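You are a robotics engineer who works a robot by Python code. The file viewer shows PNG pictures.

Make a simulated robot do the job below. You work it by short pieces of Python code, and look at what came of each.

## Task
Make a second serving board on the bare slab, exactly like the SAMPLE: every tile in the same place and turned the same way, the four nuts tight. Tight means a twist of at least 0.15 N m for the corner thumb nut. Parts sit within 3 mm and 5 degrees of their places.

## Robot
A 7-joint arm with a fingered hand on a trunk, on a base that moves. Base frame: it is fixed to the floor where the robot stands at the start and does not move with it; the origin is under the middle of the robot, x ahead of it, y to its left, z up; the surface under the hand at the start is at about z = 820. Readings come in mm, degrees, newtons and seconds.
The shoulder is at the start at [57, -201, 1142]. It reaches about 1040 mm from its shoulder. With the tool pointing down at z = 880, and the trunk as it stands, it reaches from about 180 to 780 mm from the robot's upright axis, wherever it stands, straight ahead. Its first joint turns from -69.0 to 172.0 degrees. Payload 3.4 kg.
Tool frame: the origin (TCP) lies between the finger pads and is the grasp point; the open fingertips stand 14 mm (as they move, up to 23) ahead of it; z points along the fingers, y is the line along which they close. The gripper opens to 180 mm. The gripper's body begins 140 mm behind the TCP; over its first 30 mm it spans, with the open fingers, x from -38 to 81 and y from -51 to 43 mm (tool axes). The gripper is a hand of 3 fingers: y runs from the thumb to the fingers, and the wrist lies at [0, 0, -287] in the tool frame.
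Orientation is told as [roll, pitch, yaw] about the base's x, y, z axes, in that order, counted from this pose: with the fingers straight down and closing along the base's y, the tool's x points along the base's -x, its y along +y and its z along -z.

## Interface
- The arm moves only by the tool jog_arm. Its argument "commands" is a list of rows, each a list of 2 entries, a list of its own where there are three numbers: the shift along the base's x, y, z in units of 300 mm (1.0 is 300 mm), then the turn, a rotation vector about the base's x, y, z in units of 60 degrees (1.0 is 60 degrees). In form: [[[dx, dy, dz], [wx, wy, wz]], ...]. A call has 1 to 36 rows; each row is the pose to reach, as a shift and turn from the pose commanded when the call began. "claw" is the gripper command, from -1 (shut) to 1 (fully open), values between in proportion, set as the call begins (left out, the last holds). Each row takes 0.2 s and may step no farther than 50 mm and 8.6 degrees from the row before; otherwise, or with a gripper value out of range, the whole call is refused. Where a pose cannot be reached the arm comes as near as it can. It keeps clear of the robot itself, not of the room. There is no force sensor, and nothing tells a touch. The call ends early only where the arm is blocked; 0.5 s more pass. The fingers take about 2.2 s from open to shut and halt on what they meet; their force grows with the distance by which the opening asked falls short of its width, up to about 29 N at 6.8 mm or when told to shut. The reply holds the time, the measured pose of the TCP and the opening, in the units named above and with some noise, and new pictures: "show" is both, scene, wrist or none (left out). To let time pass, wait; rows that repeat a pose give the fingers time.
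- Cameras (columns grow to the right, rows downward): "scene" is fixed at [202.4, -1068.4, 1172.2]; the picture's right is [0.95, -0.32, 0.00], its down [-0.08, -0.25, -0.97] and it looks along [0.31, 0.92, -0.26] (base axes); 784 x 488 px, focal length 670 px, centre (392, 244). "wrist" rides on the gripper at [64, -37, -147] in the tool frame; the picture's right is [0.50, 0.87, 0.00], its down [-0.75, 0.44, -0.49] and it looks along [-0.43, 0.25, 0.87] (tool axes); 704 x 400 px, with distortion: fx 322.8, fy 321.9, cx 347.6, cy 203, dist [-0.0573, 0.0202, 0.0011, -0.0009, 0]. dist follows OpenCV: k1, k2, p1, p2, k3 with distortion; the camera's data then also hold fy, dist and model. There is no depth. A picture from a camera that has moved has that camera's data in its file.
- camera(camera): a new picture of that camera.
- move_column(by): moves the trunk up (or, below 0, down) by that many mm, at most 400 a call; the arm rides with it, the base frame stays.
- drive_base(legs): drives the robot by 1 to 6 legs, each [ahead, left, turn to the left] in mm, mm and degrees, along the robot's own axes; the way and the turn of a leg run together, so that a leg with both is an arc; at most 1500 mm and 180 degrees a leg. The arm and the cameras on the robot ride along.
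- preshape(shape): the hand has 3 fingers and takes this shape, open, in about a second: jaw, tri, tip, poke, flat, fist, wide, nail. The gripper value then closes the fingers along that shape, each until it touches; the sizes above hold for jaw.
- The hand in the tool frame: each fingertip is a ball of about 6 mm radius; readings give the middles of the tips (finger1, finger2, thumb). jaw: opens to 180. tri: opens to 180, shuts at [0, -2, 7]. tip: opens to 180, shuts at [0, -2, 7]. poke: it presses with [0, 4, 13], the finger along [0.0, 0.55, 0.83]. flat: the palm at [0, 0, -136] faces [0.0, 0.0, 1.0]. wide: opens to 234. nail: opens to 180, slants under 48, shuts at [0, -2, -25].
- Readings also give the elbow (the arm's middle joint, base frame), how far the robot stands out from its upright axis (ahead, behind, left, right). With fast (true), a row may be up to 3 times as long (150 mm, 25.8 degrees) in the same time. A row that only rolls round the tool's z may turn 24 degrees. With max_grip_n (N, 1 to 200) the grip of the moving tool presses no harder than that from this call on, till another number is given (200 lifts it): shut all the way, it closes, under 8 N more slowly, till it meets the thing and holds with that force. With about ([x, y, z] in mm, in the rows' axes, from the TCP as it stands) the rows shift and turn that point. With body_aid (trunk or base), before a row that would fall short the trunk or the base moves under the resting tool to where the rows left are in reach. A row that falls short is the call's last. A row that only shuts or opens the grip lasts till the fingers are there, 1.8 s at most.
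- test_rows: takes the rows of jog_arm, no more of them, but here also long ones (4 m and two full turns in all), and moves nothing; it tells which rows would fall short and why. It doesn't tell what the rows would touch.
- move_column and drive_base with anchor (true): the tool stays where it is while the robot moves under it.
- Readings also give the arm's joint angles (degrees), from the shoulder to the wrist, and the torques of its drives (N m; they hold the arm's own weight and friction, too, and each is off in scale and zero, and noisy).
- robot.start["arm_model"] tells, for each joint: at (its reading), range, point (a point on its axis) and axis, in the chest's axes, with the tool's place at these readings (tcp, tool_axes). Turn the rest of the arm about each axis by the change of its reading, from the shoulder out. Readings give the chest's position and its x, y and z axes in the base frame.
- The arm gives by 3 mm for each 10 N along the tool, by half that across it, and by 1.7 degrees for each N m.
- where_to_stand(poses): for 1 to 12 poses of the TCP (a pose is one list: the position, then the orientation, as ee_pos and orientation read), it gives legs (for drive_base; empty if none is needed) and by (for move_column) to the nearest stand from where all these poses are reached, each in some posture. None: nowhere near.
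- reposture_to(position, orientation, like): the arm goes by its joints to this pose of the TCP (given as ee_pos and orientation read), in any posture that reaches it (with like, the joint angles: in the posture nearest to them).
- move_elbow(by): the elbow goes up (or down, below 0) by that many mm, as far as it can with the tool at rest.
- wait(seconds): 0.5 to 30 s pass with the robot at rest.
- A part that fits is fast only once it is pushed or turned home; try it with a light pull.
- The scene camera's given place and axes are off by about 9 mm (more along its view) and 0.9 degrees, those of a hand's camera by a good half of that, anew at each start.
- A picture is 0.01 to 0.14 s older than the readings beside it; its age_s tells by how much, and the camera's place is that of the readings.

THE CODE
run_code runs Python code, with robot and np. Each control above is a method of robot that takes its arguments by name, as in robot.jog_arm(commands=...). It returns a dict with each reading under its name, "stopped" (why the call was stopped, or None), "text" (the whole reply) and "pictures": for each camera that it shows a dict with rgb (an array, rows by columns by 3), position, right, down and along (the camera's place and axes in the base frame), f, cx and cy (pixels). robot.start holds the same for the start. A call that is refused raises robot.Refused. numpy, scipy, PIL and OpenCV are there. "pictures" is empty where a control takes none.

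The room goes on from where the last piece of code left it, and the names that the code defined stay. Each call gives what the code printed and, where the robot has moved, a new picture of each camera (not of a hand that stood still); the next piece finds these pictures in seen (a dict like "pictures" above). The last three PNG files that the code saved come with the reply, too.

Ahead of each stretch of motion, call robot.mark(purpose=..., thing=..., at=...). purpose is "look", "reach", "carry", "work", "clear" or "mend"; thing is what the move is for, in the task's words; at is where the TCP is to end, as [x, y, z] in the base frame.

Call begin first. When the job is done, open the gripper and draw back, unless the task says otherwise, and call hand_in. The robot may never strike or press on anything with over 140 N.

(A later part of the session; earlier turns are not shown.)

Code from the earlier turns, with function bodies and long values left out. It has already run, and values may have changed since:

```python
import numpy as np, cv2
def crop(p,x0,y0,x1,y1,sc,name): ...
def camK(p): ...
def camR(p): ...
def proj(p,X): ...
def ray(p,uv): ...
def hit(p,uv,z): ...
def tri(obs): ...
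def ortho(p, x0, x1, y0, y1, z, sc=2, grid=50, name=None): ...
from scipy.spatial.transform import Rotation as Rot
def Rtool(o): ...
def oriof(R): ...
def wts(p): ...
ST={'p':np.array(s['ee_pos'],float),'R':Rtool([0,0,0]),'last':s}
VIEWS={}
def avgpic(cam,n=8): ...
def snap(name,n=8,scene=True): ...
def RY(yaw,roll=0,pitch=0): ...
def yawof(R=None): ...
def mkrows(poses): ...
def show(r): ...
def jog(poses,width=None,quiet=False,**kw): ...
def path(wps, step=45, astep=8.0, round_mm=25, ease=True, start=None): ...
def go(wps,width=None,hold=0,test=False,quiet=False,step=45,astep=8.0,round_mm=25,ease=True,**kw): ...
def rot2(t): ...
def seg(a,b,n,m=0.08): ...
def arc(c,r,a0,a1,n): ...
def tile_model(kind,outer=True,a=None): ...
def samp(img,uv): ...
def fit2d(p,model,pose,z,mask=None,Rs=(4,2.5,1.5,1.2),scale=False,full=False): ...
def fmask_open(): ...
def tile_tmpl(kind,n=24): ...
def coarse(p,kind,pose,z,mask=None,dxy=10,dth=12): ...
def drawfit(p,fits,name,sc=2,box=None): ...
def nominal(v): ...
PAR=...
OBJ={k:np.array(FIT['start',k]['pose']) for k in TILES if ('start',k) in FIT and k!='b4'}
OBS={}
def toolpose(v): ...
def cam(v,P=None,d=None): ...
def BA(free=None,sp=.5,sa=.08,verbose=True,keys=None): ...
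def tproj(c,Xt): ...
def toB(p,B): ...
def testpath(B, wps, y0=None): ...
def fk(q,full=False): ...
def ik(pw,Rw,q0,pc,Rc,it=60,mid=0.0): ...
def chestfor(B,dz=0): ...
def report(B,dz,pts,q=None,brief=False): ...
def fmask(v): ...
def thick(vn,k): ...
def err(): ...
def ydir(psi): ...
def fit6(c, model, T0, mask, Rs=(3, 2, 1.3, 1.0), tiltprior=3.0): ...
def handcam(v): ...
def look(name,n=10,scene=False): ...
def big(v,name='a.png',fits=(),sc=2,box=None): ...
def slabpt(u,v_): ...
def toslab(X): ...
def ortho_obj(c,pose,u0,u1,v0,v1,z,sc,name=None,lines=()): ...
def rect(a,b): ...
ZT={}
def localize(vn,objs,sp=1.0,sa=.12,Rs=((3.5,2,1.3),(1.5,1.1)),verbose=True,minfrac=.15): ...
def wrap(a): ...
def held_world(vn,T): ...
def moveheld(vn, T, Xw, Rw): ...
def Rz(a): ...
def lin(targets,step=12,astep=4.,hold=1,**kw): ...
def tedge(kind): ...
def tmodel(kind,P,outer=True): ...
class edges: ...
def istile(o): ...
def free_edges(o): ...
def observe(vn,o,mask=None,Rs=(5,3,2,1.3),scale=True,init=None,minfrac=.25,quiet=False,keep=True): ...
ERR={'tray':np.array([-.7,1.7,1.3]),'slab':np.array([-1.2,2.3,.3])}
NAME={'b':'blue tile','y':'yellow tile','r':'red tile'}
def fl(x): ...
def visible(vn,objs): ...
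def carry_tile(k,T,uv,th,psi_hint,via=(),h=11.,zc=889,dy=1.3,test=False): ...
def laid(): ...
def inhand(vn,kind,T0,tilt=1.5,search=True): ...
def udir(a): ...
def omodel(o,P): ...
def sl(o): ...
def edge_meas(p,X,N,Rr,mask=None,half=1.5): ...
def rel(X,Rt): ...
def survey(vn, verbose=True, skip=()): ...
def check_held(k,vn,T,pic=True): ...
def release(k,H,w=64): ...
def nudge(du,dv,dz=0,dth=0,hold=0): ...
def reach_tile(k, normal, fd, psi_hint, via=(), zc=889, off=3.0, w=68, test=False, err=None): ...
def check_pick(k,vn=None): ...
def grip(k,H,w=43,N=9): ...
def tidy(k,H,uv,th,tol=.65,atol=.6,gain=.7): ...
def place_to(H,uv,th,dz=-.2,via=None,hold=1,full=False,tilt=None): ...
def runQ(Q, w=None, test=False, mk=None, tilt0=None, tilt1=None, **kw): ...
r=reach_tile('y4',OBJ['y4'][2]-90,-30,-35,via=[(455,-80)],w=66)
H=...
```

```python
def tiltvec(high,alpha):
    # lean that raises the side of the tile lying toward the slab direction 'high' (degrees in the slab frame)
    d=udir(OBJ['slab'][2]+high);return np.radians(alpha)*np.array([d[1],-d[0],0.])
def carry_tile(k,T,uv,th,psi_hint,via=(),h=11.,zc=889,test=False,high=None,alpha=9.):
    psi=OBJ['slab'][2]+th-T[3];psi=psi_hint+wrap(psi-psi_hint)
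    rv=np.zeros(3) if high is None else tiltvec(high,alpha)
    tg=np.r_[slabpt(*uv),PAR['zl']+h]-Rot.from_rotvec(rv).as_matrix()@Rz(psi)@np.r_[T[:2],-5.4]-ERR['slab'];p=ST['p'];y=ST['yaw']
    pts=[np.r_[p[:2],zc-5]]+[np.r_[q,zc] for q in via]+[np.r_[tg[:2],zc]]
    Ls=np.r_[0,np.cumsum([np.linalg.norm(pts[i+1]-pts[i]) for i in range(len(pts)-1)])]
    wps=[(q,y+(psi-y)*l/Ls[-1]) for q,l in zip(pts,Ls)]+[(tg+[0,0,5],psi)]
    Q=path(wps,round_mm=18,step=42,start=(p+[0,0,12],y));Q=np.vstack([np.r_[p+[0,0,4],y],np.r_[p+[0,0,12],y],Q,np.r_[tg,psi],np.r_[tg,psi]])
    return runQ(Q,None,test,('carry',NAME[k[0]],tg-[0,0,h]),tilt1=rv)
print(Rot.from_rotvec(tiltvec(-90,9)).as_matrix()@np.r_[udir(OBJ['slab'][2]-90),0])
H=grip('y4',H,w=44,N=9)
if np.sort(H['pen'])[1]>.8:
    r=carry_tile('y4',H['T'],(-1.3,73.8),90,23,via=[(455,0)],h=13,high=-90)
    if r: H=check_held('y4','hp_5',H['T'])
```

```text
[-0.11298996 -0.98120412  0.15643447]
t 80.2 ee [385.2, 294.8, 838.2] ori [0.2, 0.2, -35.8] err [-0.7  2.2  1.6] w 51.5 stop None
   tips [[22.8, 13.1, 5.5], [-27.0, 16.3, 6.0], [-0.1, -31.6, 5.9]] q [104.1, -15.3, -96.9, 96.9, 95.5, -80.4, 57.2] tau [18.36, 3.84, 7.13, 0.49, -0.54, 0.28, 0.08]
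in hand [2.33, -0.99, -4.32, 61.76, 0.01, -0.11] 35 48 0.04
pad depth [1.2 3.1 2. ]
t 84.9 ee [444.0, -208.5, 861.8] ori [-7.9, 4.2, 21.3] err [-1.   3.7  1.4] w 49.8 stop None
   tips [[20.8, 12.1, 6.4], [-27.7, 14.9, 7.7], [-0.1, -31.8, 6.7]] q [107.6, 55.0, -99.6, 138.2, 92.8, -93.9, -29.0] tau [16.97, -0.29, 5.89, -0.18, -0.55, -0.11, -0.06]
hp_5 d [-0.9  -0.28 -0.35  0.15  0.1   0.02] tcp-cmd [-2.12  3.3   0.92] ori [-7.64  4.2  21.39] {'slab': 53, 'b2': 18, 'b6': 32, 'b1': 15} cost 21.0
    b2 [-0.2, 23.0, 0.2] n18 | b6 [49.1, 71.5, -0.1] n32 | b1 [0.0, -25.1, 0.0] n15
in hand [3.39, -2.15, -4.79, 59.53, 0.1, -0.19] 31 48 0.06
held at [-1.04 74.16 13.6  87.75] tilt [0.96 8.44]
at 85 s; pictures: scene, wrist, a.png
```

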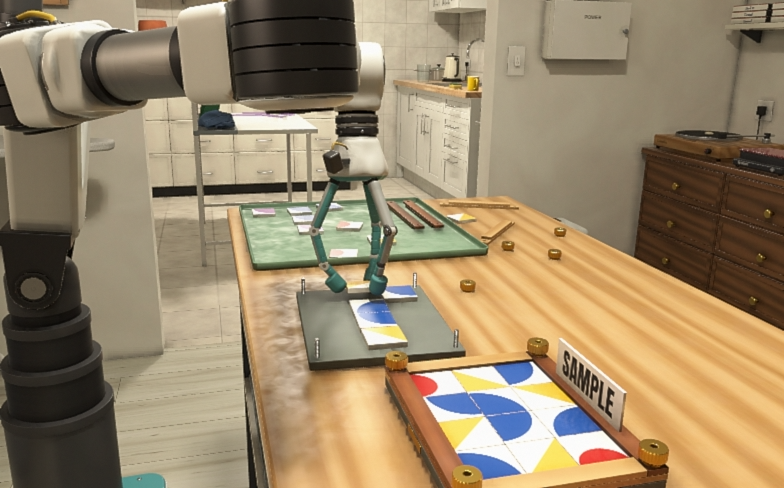

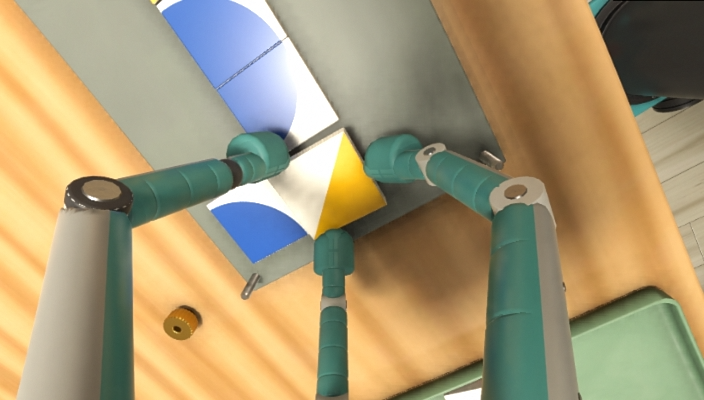

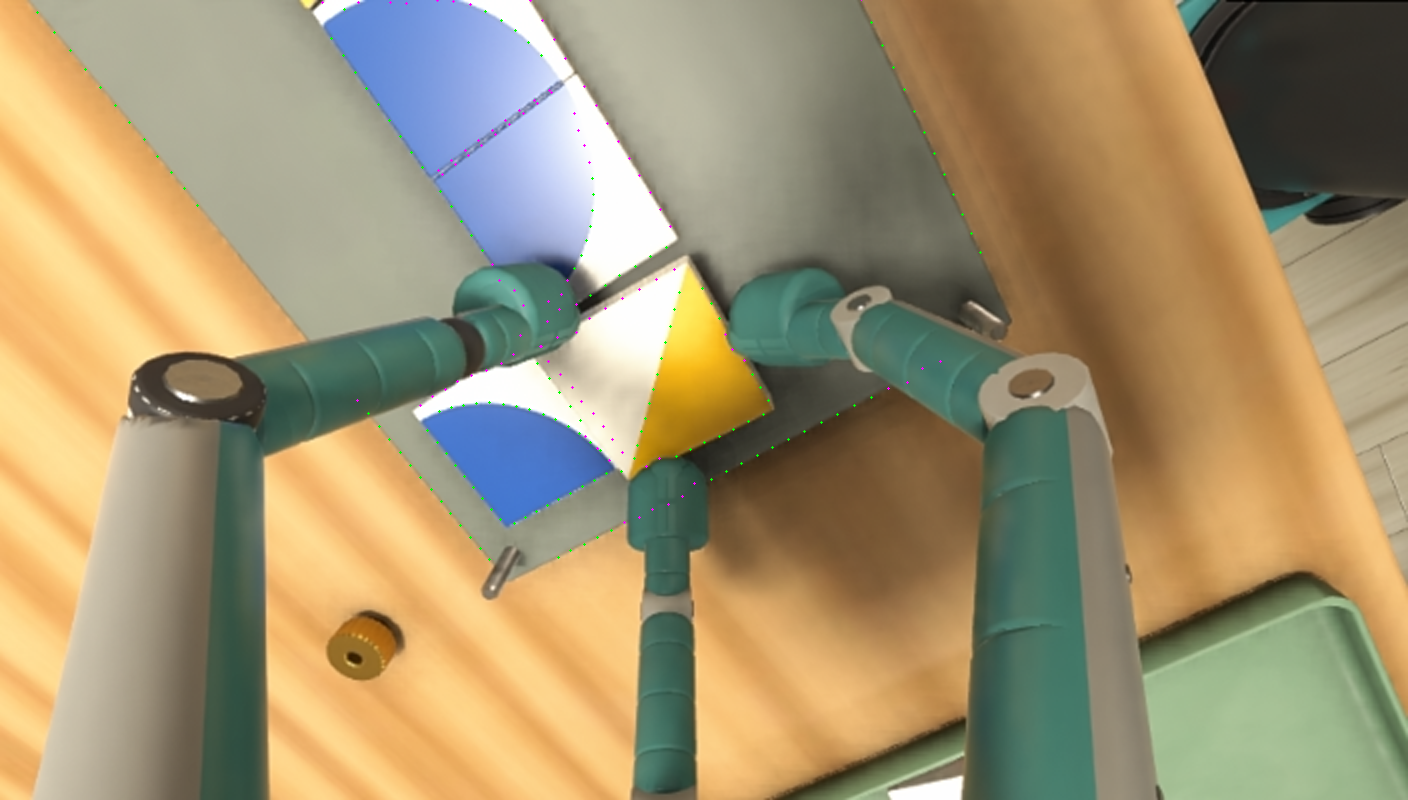

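```python
def lean_to(H,uv,th,high,z0=4.0,alpha=9.2,via=None,hold=1):
    Rw=Rot.from_rotvec(tiltvec(high,alpha)).as_matrix()@Rz(OBJ['slab'][2]+th);c=np.array(uv)-1.55*udir(high);tg=[]
    for q in ([np.r_[c,z0]+via] if via is not None else [])+[np.r_[c,z0]]:
        tg.append(moveheld(H['vn'],H['T'],np.r_[slabpt(q[0],q[1]),PAR['zl']+q[2]],Rw))
    return lin(tg,step=6,astep=4,hold=hold)
def tipsrel(vn):
    c=cam(VIEWS[vn]);X=VIEWS[vn]['tips']@c['Rt'].T+c['tcp'];print('tip bottoms (u,v,z-zl)',[np.r_[toslab(x),x[2]-6-PAR['zl']].round(1).tolist() for x in X])
r=lean_to(H,(-.8,71.8),90,-90,via=[-.2,.6,5])
H=check_held('y4','pl_5',H['T']);tipsrel('pl_5')
```

```text
t 85.8 ee [444.1, -211.3, 853.7] ori [-8.5, 4.8, 23.6] err [-1.   1.8  2.9] w 49.8 stop None
   tips [[20.8, 12.1, 6.4], [-27.7, 14.9, 7.7], [-0.1, -31.8, 6.7]] q [106.8, 54.7, -100.3, 138.0, 91.4, -94.1, -31.2] tau [16.31, 0.08, 5.23, 0.56, -0.71, 0.12, -0.01]
pl_5 d [-0.22  0.15  0.09  0.12  0.1   0.02] tcp-cmd [-1.25  1.7   3.17] ori [-8.26  4.87 23.64] {'slab': 53, 'b2': 16, 'b6': 32, 'b1': 13} cost 15.3
    b2 [-0.3, 22.9, 0.2] n16 | b6 [49.1, 71.5, -0.1] n32
in hand [3.46, -2.13, -4.89, 59.34, -0.12, -1.43] 33 48 0.09
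held at [ 0.3  71.89  6.15 89.91] tilt [-0.25  9.01]
tip bottoms (u,v,z-zl) [[-27.8, 71.6, -1.3], [12.5, 98.0, -7.1], [12.5, 44.7, 2.9]]
at 86 s; pictures: scene, wrist, a.png
```

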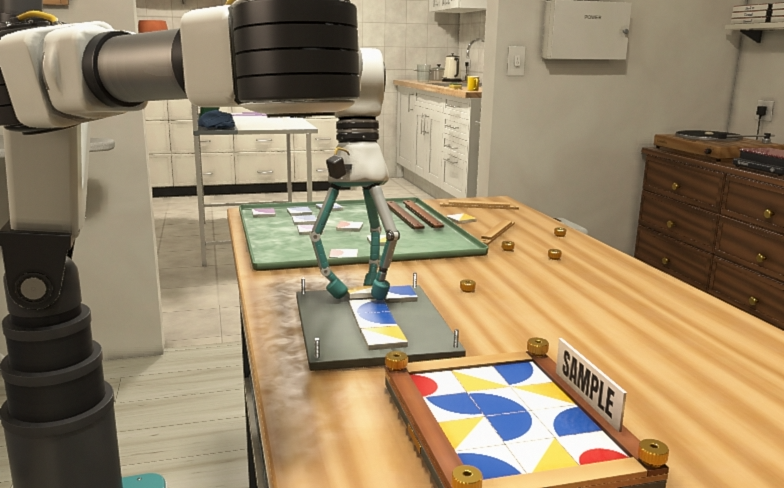

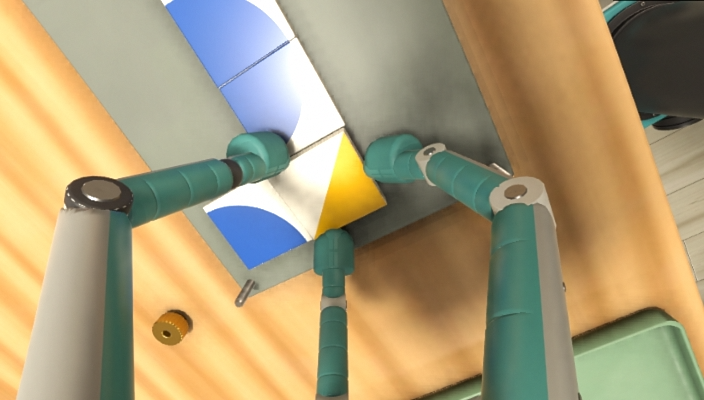

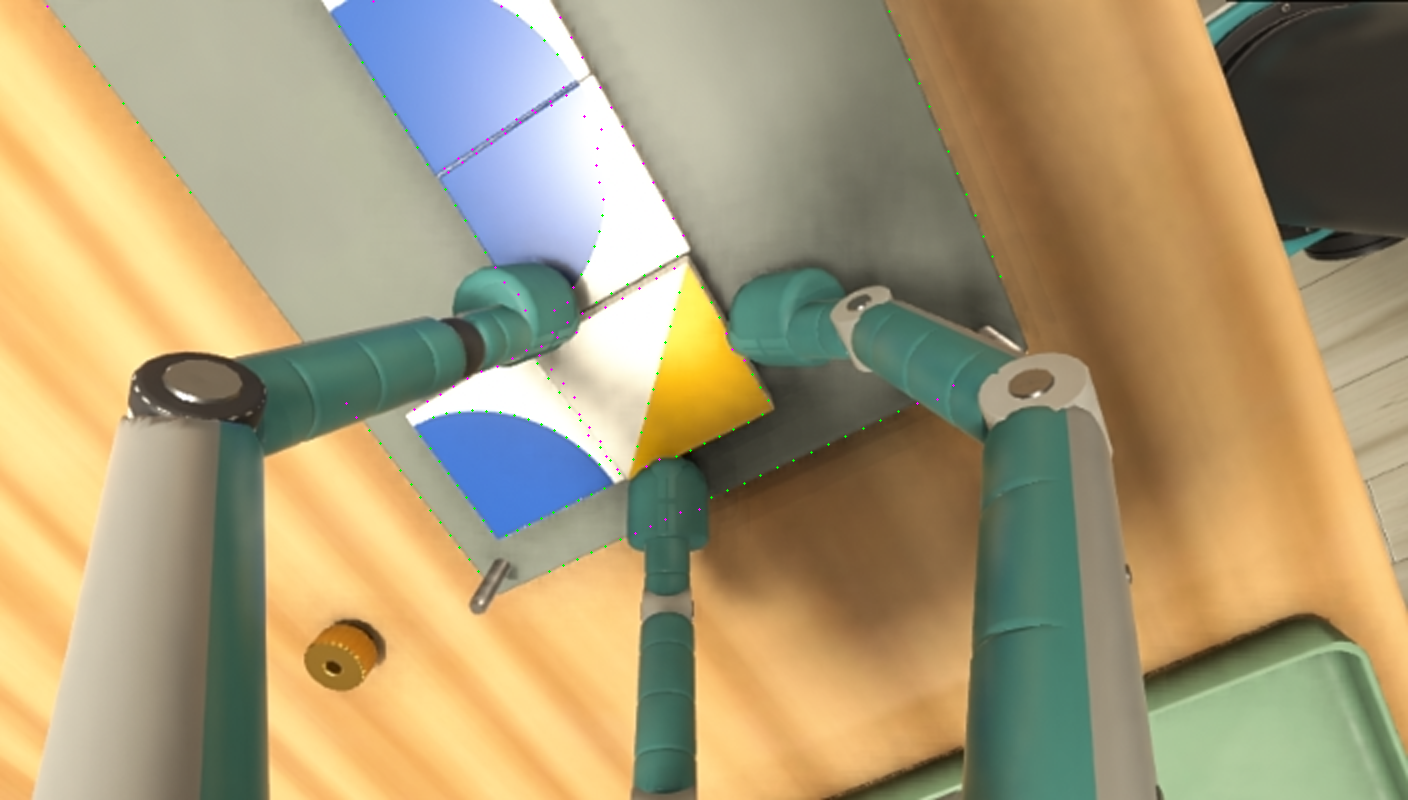

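```python
r=nudge(-.2,1.4,-1.7,hold=1)
H=check_held('y4','pl_5b',H['T'],pic=False);tipsrel('pl_5b')
```

```text
t 86.5 ee [446.3, -209.6, 852.4] ori [-8.2, 4.8, 23.6] err [1.2 2.1 3.3] w 51.2 stop None
   tips [[22.0, 12.5, 5.3], [-26.7, 15.1, 6.9], [0.4, -33.4, 7.8]] q [106.6, 54.4, -100.4, 137.9, 91.1, -93.9, -31.0] tau [15.13, -1.82, 4.18, 0.85, -0.45, 0.5, 0.04]
pl_5b d [-1.39 -0.34 -0.1   0.06  0.02  0.04] tcp-cmd [-0.46  1.66  3.28] ori [-8.19  4.75 23.65] {'slab': 51, 'b2': 16, 'b6': 32, 'b1': 12} cost 15.6
    b2 [-0.3, 22.9, 0.1] n16 | b6 [49.2, 71.5, 0.0] n32
in hand [2.93, -2.72, -4.47, 60.05, 0.42, -1.16] 34 48 0.13
held at [ 0.75 72.66  5.1  90.63] tilt [0.14 8.52]
tip bottoms (u,v,z-zl) [[-28.5, 72.9, -1.8], [12.2, 99.3, -7.8], [13.5, 44.4, 0.5]]
at 86 s; pictures: scene, wrist
```

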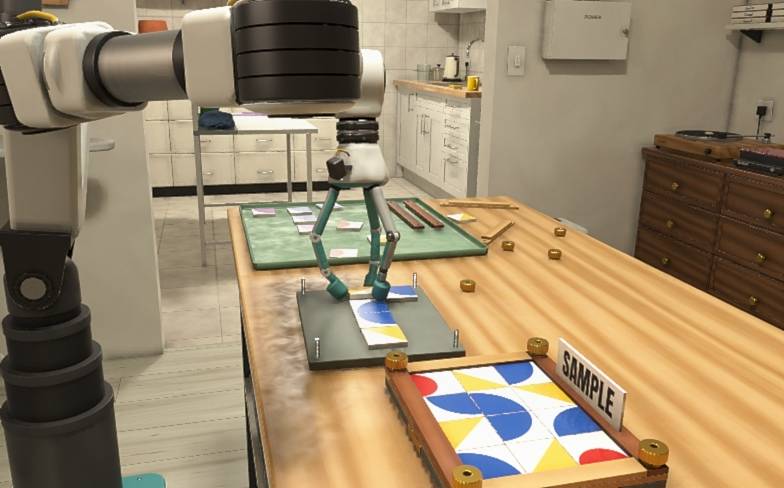

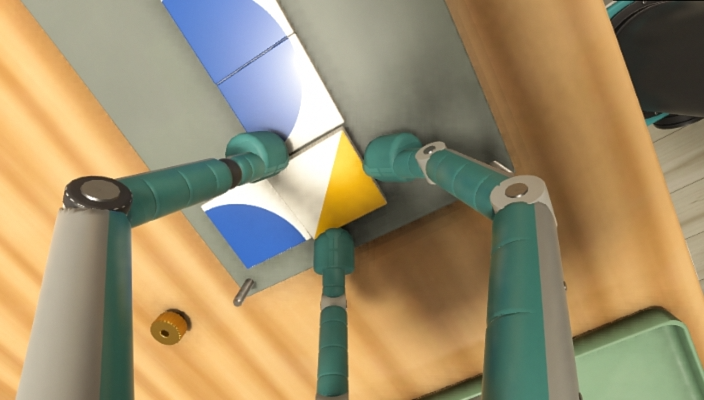

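```python
def release(k,H,w=64,shift=(0,0)):
    X,Rt=held_world(H['vn'],H['T'])
    robot.mark(purpose='clear',thing=NAME[k[0]],at=fl(ST['p']+[0,0,45]))
    r=jog([(ST['p'],ST['R'])],width=w,max_grip_n=200)
    for q in [q for q in OBS if q[1]==k]: OBS.pop(q)
    ZT[k]=0;OBJ[k]=np.r_[X[:2]+rot2(OBJ['slab'][2])@shift,np.degrees(np.arctan2(Rt[1,0],Rt[0,0]))]
    vn='rl_'+k;v=look(vn,10);F,S=survey(vn,skip=(k,))
    if k in S: OBJ[k]=S[k]['pose']
    big(v,'b.png',list(S.values()),4,(170,60,520,320));return S
r=nudge(-.7,.6,.7)
S=release('y4',H,shift=(-.5,-1))
```

```text
t 86.8 ee [446.3, -209.5, 852.3] ori [-8.2, 4.7, 23.6] err [1.8 1.5 2.5] w 51.2 stop None
   tips [[21.4, 10.9, 5.6], [-26.7, 15.1, 6.9], [0.4, -33.4, 7.8]] q [106.5, 54.4, -100.4, 137.9, 91.1, -93.9, -31.0] tau [15.62, -0.47, 5.69, 1.34, -0.21, 0.3, 0.05]
t 88.5 ee [444.4, -209.9, 853.3] ori [-8.2, 4.7, 23.6] err [-0.1  1.1  3.5] w 64.4 stop None
   tips [[32.9, 18.5, 7.1], [-33.4, 19.5, 6.5], [0.3, -38.9, 7.1]] q [106.6, 54.4, -100.3, 138.0, 91.2, -94.0, -31.0] tau [15.0, -0.53, 4.63, 0.91, -0.41, 0.67, 0.03]
rl_y4 d [-0.32  0.46 -0.09  0.05  0.07  0.1 ] tcp-cmd [-0.5   1.61  3.46] ori [-8.16  4.69 23.7 ] {'slab': 55, 'b2': 11, 'b6': 32, 'b1': 12} cost 26.5
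    b6 [49.4, 71.5, 0.4] n32 | y4 [0.9, 71.9, 2.0] n30
at 88 s; pictures: scene, wrist, b.png
```

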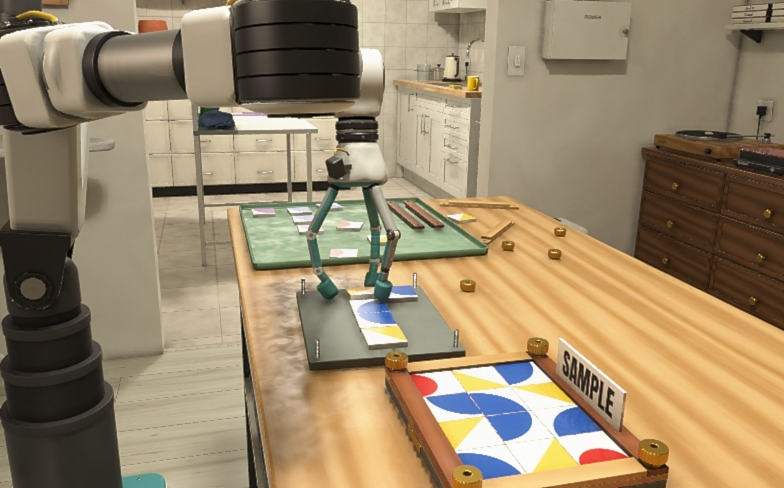

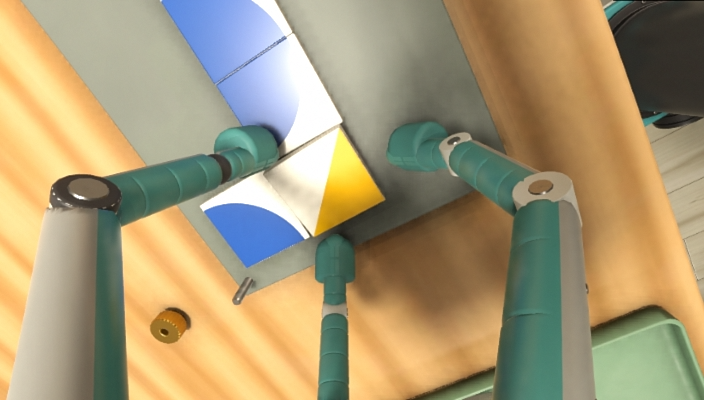

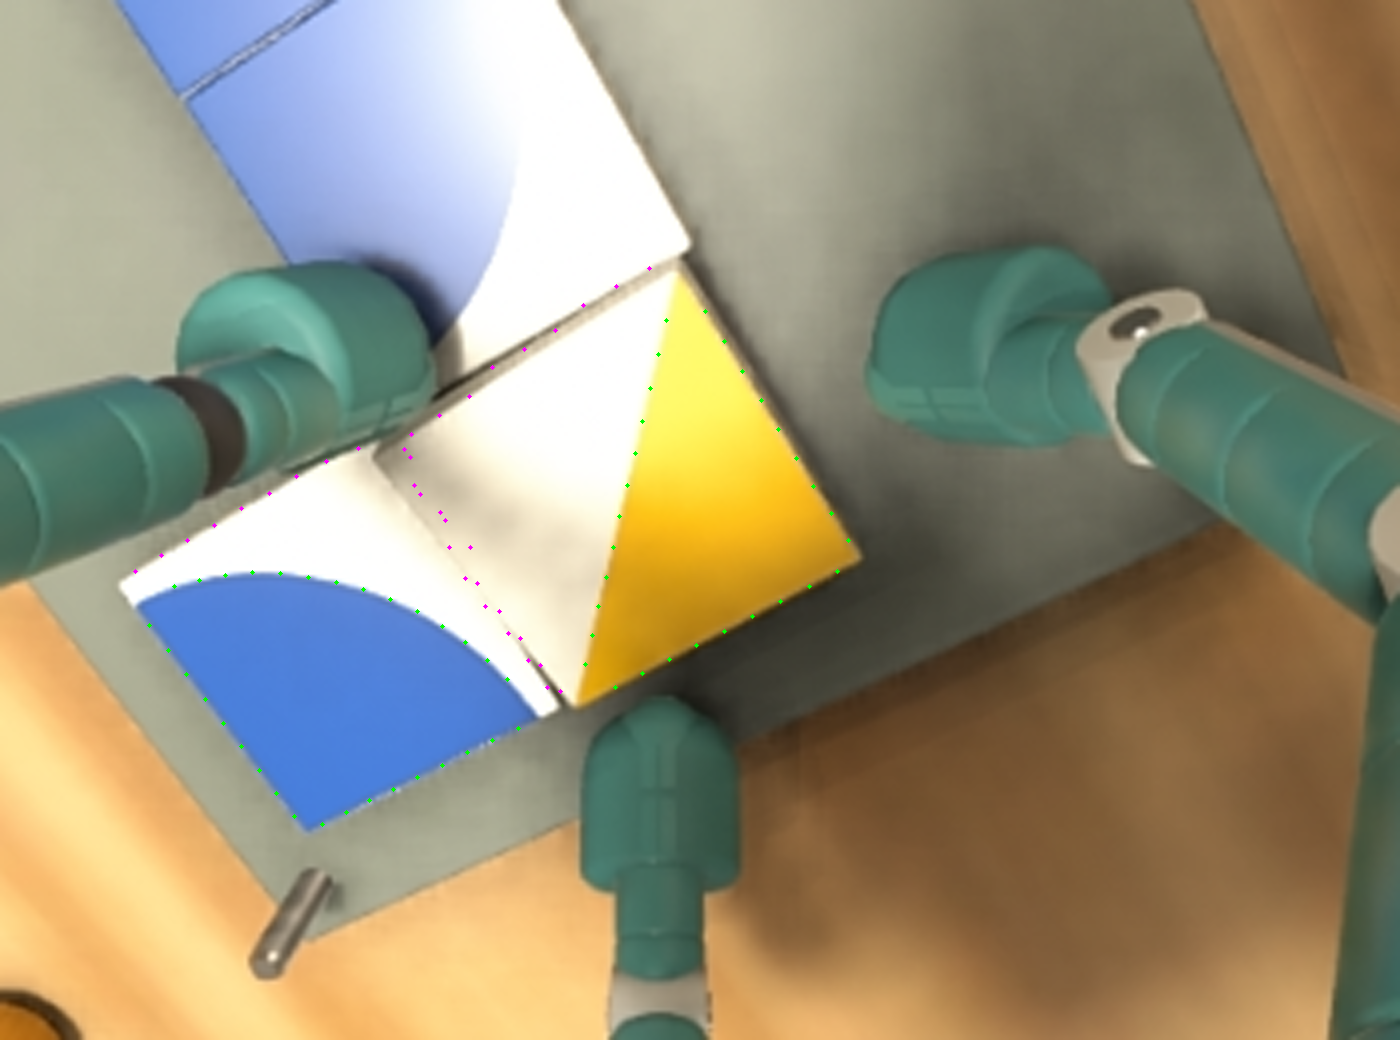

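```python
def world6(vn,k,z0=0.,tilt=3.):
    c=cam(VIEWS[vn])
    with edges(*tedge(k[0]),free_edges(k)): f=fit6(c,tmodel(k[0],PAR),np.r_[OBJ[k][:2],PAR['zl']+z0,OBJ[k][2],0,0],VIEWS[vn]['mask'],tiltprior=tilt)
    if f is None: print(k,'no fit');return None
    T=f['T'];print(k,toslab(T).round(2),'z',round(T[2]-PAR['zl'],2),'yaw',round(wrap(T[3]-OBJ['slab'][2]+45)%90-45,2),'tilt',T[4:].round(1),f['n'],round(f['rms'],2));return f
f=world6('rl_y4','y4',2);f=world6('rl_y4','b6');tipsrel('rl_y4')
sc=avgpic('scene',10);crop(sc,300,265,440,360,9,'a.png')
```

```text
y4 [ 0.68 72.02] z 2.6 yaw 1.71 tilt [-6.5  0.7] 30 0.03
b6 [49.39 71.48] z 0.0 yaw 0.48 tilt [0.1 0.2] 32 0.04
tip bottoms (u,v,z-zl) [[-41.6, 72.8, -2.7], [14.9, 107.1, -7.7], [15.7, 40.4, 2.8]]
at 88 s; pictures: a.png
```

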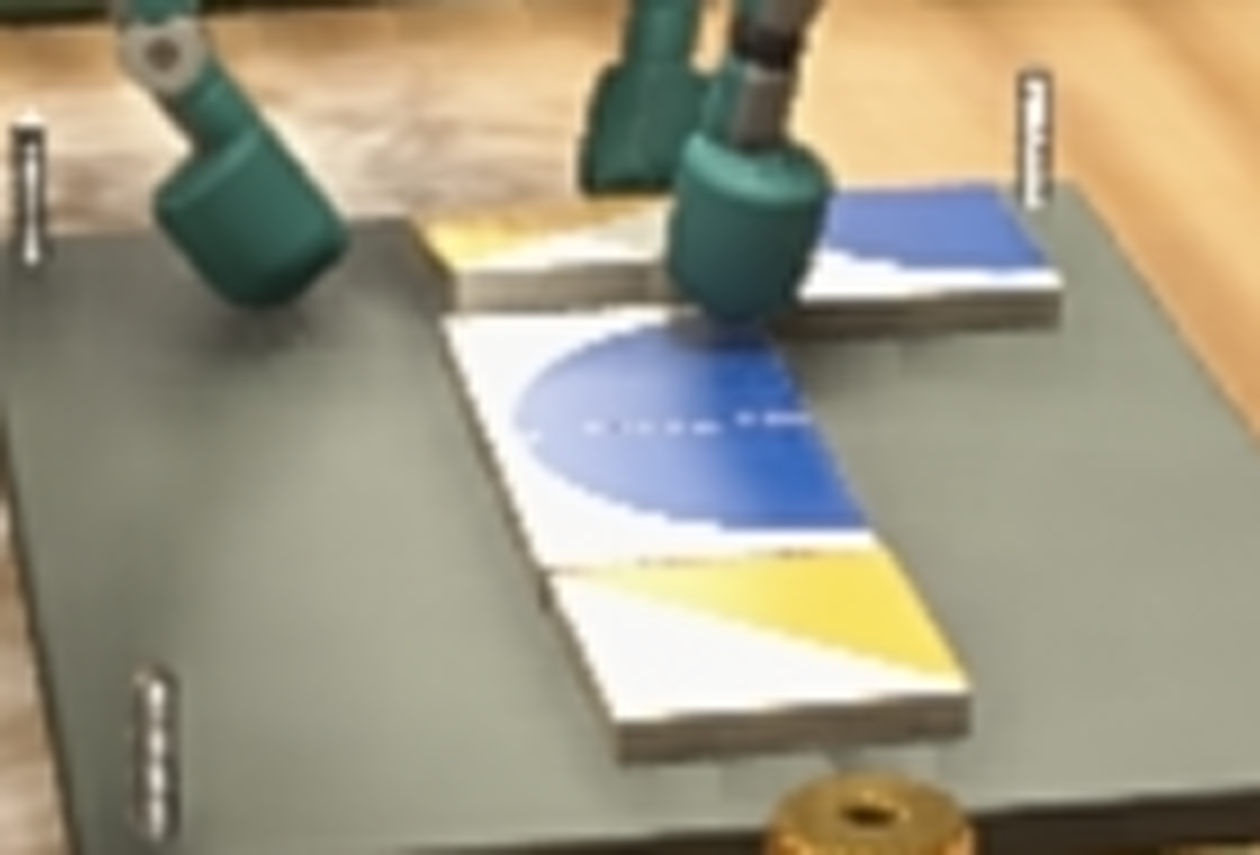

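```python
def tip_pose(vn,i,uvz,R):
    # commanded pose that puts the bottom of fingertip i at slab (u,v,z-zl), given the last view's offset
    v=VIEWS[vn];c=cam(v);e=c['tcp']-v['cmd'][0];t=np.array(ST['last']['fingertips'][i])
    return np.r_[slabpt(uvz[0],uvz[1]),PAR['zl']+uvz[2]+6]-R@t-e,R
R1=Rot.from_rotvec(tiltvec(-90,2.5)).as_matrix()@RY(ST['yaw'])
robot.mark(purpose='mend',thing='yellow tile',at=fl(tip_pose('rl_y4',2,(0,56,-1),R1)[0]))
Rm=Rot.from_rotvec(tiltvec(-90,6)).as_matrix()@RY(ST['yaw'])
r=lin([tip_pose('rl_y4',2,(14,41,10),ST['R']),tip_pose('rl_y4',2,(4,53,11),Rm),tip_pose('rl_y4',2,(1,56,7),R1),tip_pose('rl_y4',2,(1,56,-.3),R1)],step=6,astep=4)
v=look('pr_y4');F,S=survey('pr_y4',skip=('y4',));f=world6('pr_y4','y4');tipsrel('pr_y4')
sc=avgpic('scene',10);crop(sc,300,265,440,360,9,'a.png')
```

```text
t 90.4 ee [430.7, -191.8, 854.2] ori [-2.3, 1.3, 23.5] err [-1.2  2.4  3.3] w 65.0 stop None
   tips [[32.9, 18.5, 7.1], [-33.9, 19.6, 8.2], [0.4, -38.5, 7.6]] q [105.4, 58.4, -97.9, 141.1, 91.7, -89.0, -31.2] tau [13.89, -0.92, 4.2, 0.27, -0.39, 0.2, 0.02]
pr_y4 d [ 0.28 -0.81  0.08  0.18  0.24  0.16] tcp-cmd [-1.03  1.43  3.51] ori [-2.03  1.47 23.64] {'slab': 49, 'b2': 19, 'b6': 27, 'b1': 8} cost 33.2
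    b2 [-0.3, 23.0, 0.1] n19 | b6 [49.3, 71.6, 0.4] n27 | y4 [0.7, 71.2, 0.4] n30
y4 [ 0.48 70.84] z -0.22 yaw 0.82 tilt [4.  0.2] 30 0.04
tip bottoms (u,v,z-zl) [[-56.5, 89.0, -1.5], [0.6, 123.5, -4.4], [0.3, 56.1, -0.9]]
at 90 s; pictures: scene, wrist, a.png
```

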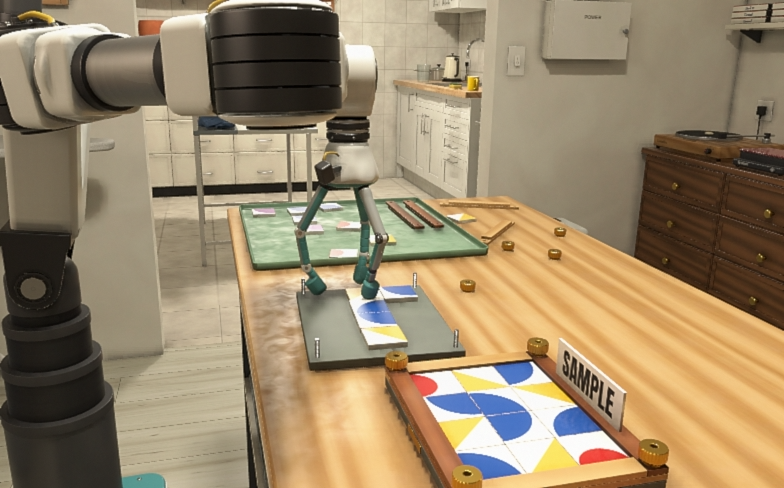

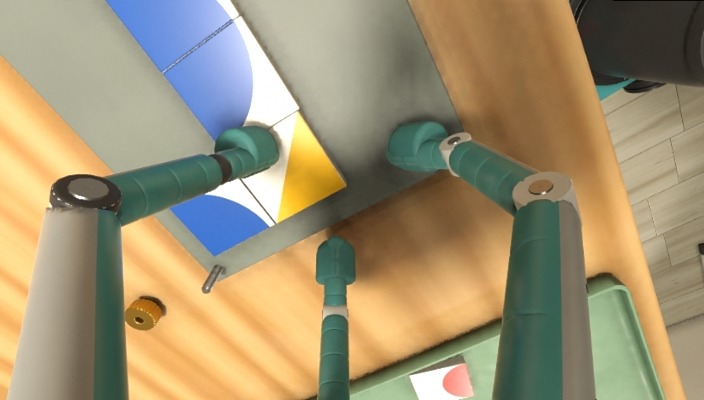

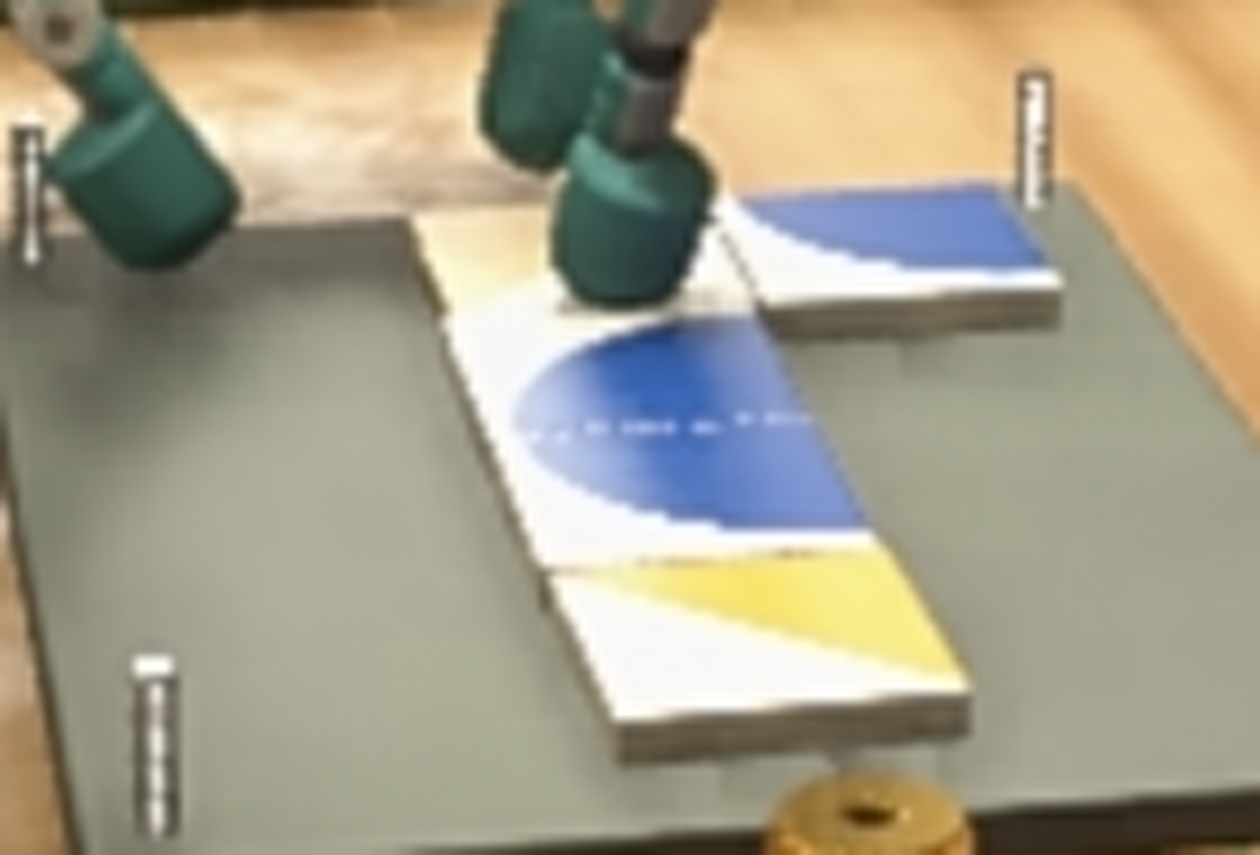

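```python
def commit(S,minn=22):
    for k,f in S.items():
        if f['n']>=minn: OBJ[k]=f['pose'].copy()
commit(S)
r=reach_tile('y1',OBJ['y1'][2]+270,210,-36)
if r: H=check_pick('y1')
```

```text
t 94.2 ee [571.4, 89.7, 838.2] ori [0.1, 0.1, -36.3] err [0.7 3.2 1.6] w 67.8 stop None
   tips [[35.4, 19.4, 7.4], [-34.3, 20.6, 7.7], [0.1, -39.5, 7.2]] q [102.2, 12.4, -98.1, 98.1, 93.9, -82.3, 31.4] tau [22.31, 1.41, 5.83, 0.62, -0.59, 0.35, 0.11]
pk_y1 d [-1.37 -0.01  0.23  0.    0.14  0.02] tcp-cmd [-0.94  2.9   1.9 ] ori [ 2.00e-02  2.50e-01 -3.63e+01] {'r1': 16, 'y1': 39, 'r2': 41} cost 13.3
in hand [-2.05, -1.78, -4.29, -60.13, -0.06, -0.05] 39 48 0.07
at 94 s; pictures: scene, wrist
```

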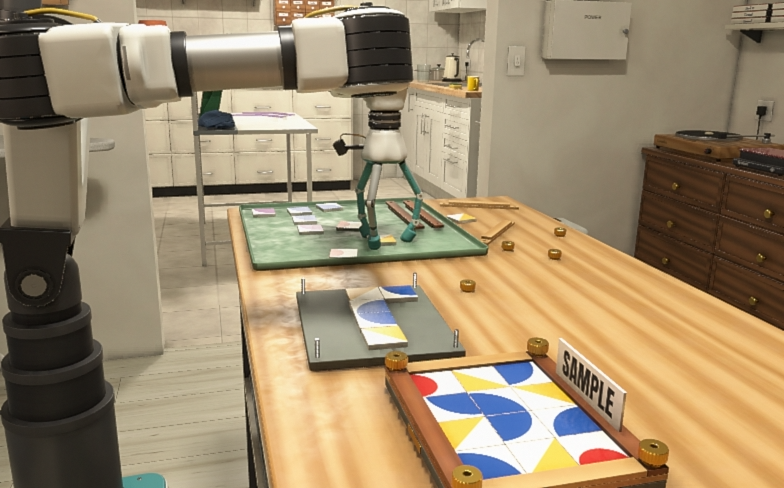

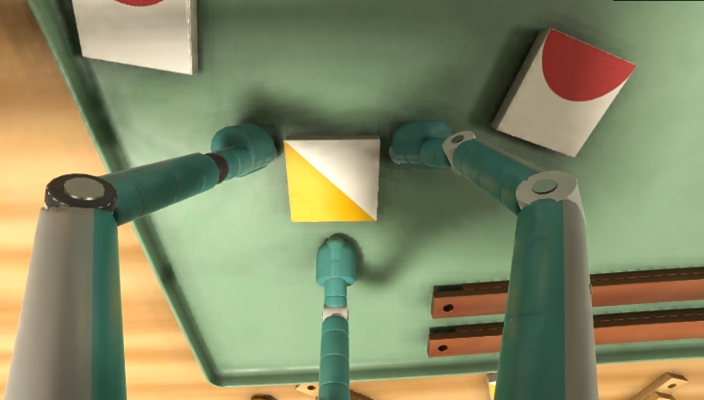

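```python
T0=H['T'].copy()
H=grip('y1',H,w=44,N=9)
if np.sort(H['pen'])[1]>.8:
    T=H['T'].copy();T[3]=T0[3];T[:2]+=udir(210)*1.3
    r=carry_tile('y1',T,(49.3,20.3),-90,-36,h=12.5,high=90,zc=885)
    if r: H=check_held('y1','hp_6',H['T']);tipsrel('hp_6')
```

```text
t 95.5 ee [570.9, 89.6, 837.8] ori [0.1, 0.2, -36.3] err [0.2 3.1 1.2] w 52.1 stop None
   tips [[26.1, 17.0, 6.6], [-22.3, 13.3, 5.9], [0.0, -30.5, 5.6]] q [102.2, 12.4, -98.1, 98.2, 94.0, -82.3, 31.4] tau [24.04, 1.83, 6.42, 0.8, -0.61, 0.0, 0.04]
in hand [-1.11, -0.61, -3.45, -61.53, -0.17, -0.58] 32 48 0.06
pad depth [2.7 2.8 3.2]
t 98.8 ee [493.5, -272.3, 861.8] ori [7.7, 4.5, -35.9] err [-0.5  0.9  2. ] w 51.4 stop None
   tips [[27.9, 16.2, 7.6], [-23.5, 12.3, 6.2], [-0.4, -32.4, 7.3]] q [103.3, 71.1, -95.8, 128.4, 95.4, -81.2, 3.0] tau [14.29, -0.11, 5.84, 1.15, -0.68, 0.48, -0.01]
hp_6 d [0.06 0.6  0.14 0.3  0.17 0.14] tcp-cmd [-0.67  1.39  1.94] ori [  7.84   4.71 -35.79] {'slab': 52, 'b2': 32, 'b6': 17, 'b1': 29, 'y2': 46, 'y4': 30} cost 158.6
    b2 [-0.4, 22.7, 0.1] n32 | b6 [49.4, 71.4, 0.2] n17 | b1 [0.1, -25.6, 0.0] n29 | y2 [1.6, -74.8, 1.7] n46 | y4 [0.7, 71.2, 0.6] n30
code29:44: RuntimeWarning: invalid value encountered in cast
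  ui=np.clip(uv.round().astype(int),0,[Wd-1,H_-1]);ok&=~mask[ui[:,1],ui[:,0]]
in hand [-1.71, -0.95, -2.96, -61.52, -1.8, 0.95] 29 48 0.13
held at [ 50.34  18.95  15.86 -91.06] tilt [ 1.04 -8.17]
tip bottoms (u,v,z-zl) [[36.0, 47.2, 9.8], [78.8, 18.6, 6.4], [36.6, -8.4, 1.1]]
at 99 s; pictures: scene, wrist, a.png
```

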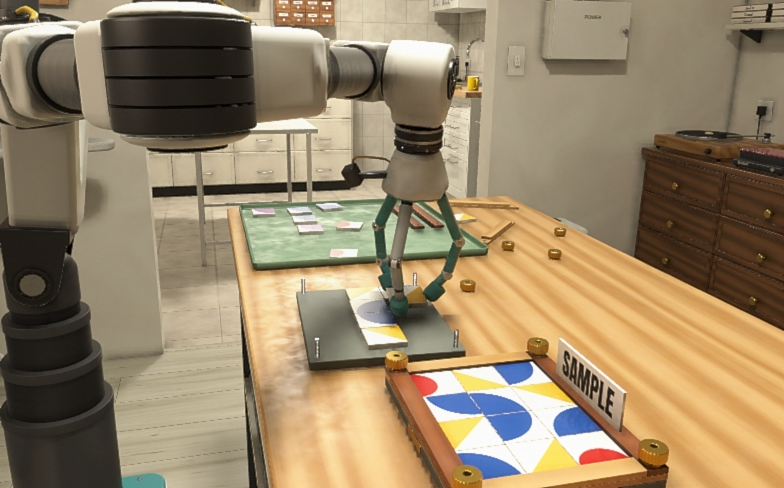

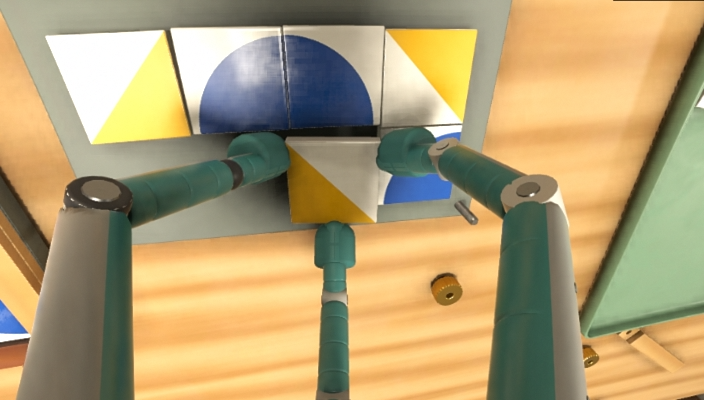

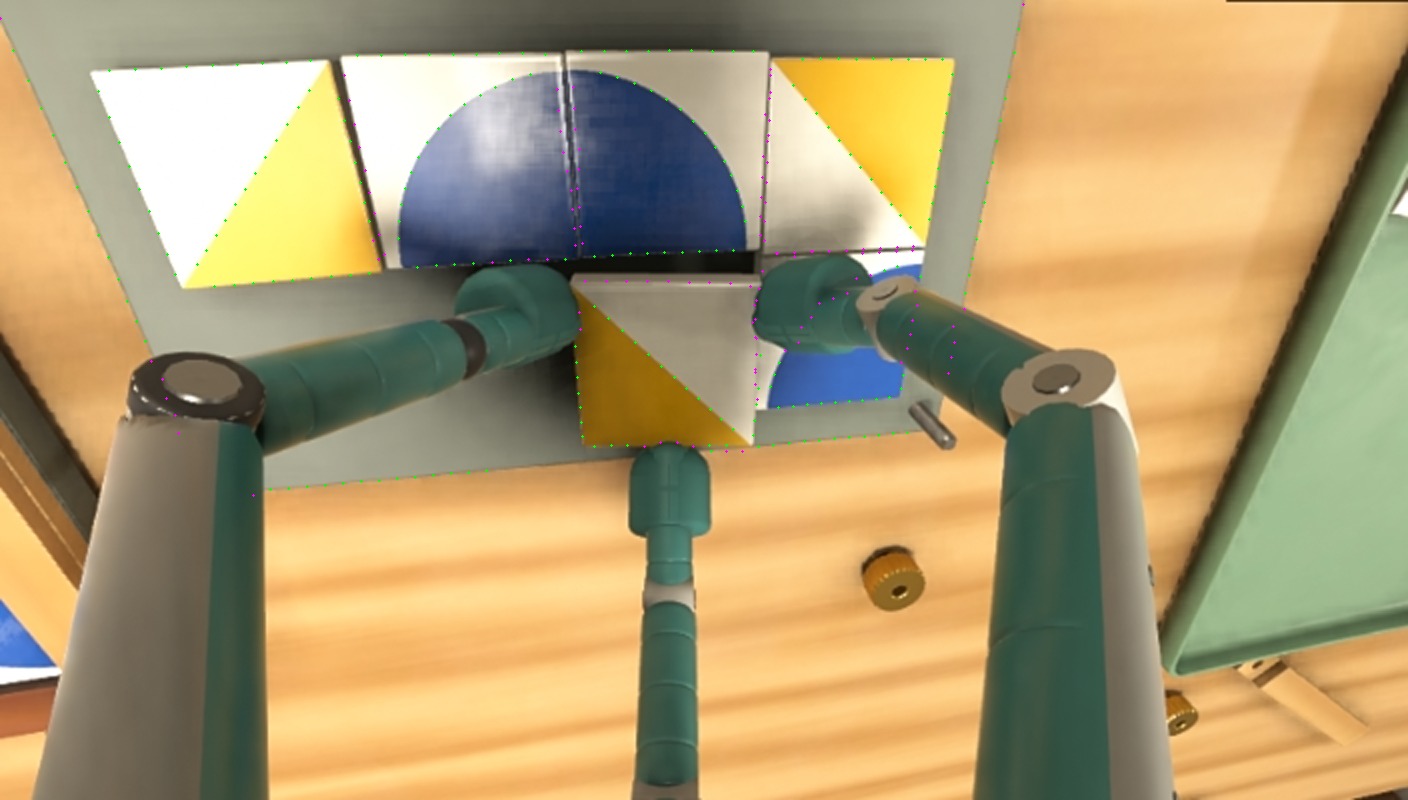

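```python
commit(H['S'],28);F,S=survey('hp_6');commit(S,28)
def lean_to(H,uv,th,high,zt=-3.2,alpha=9.0,via=None,hold=1):
    # lean the hand so that the two pinching tips straddle the step, their mean bottom at zt
    vn=H['vn'];c=cam(VIEWS[vn]);X,Rt=held_world(vn,H['T']);tips=VIEWS[vn]['tips'].copy();tips[:,2]=7
    Rw=Rot.from_rotvec(tiltvec(high,alpha)).as_matrix()@Rz(OBJ['slab'][2]+th)
    L=((tips@c['Rt'].T+c['tcp'])-X)@Rt;Wp=L@Rw.T;sd=Wp[:,:2]@udir(OBJ['slab'][2]+high);pair=[sd.argmin(),sd.argmax()]
    z0=zt+6-Wp[pair,2].mean();cc=np.array(uv)-1.5*udir(high);tg=[];print('z0',round(z0,1),'tips',(Wp[:,2]+z0-6).round(1))
    for q in ([np.r_[cc,z0]+via] if via is not None else [])+[np.r_[cc,z0]]:
        tg.append(moveheld(vn,H['T'],np.r_[slabpt(q[0],q[1]),PAR['zl']+q[2]],Rw))
    return lin(tg,step=6,astep=4,hold=hold)
r=lean_to(H,(48.8,22.3),-90,90,alpha=8.3,via=[.3,-.5,4])
H=check_held('y1','pl_6',H['T']);tipsrel('pl_6')
```

```text
hp_6 d [0.02 0.64 0.07 0.31 0.08 0.15] tcp-cmd [-0.7   1.42  1.88] ori [  7.9    4.63 -35.77] {'slab': 52, 'b2': 32, 'b6': 17, 'b1': 29, 'y2': 45, 'y4': 30} cost 46.1
    b2 [-0.4, 22.7, 0.1] n32 | b6 [49.4, 71.4, 0.2] n17 | b1 [0.1, -25.5, 0.1] n29 | y2 [1.6, -74.6, 1.7] n45 | y4 [0.6, 71.1, 0.6] n30
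z0 7.3 tips [ 1.4 -1.9 -7.8]
t 99.8 ee [492.2, -271.3, 853.3] ori [8.9, 3.1, -35.2] err [-0.4 -0.1  1.9] w 51.6 stop None
   tips [[27.9, 16.2, 7.6], [-23.5, 12.3, 6.2], [-0.4, -32.4, 7.3]] q [102.1, 72.4, -96.2, 130.3, 92.7, -79.0, 3.1] tau [13.46, -0.06, 5.75, 0.8, -0.74, 0.45, 0.04]
pl_6 d [-0.74  1.41 -0.39  0.36  0.03  0.15] tcp-cmd [-1.42  1.4   1.49] ori [  9.21   3.31 -35.13] {'slab': 49, 'b2': 23, 'b6': 17, 'b1': 17, 'y2': 36, 'y4': 30} cost 49.3
    b2 [-0.2, 22.9, -0.5] n23 | b6 [49.4, 71.4, 0.4] n17 | b1 [-0.0, -25.4, 0.0] n17 | y2 [1.6, -74.6, 1.7] n36 | y4 [0.7, 71.2, 0.6] n30
in hand [-1.06, -1.21, -4.82, -60.33, 0.45, -1.16] 29 48 0.06
held at [ 48.57  20.5    4.99 -89.01] tilt [-3.81 -9.08]
tip bottoms (u,v,z-zl) [[33.5, 48.8, 0.6], [76.6, 20.7, -1.6], [35.0, -6.7, -8.5]]
at 100 s; pictures: scene, wrist, a.png
```

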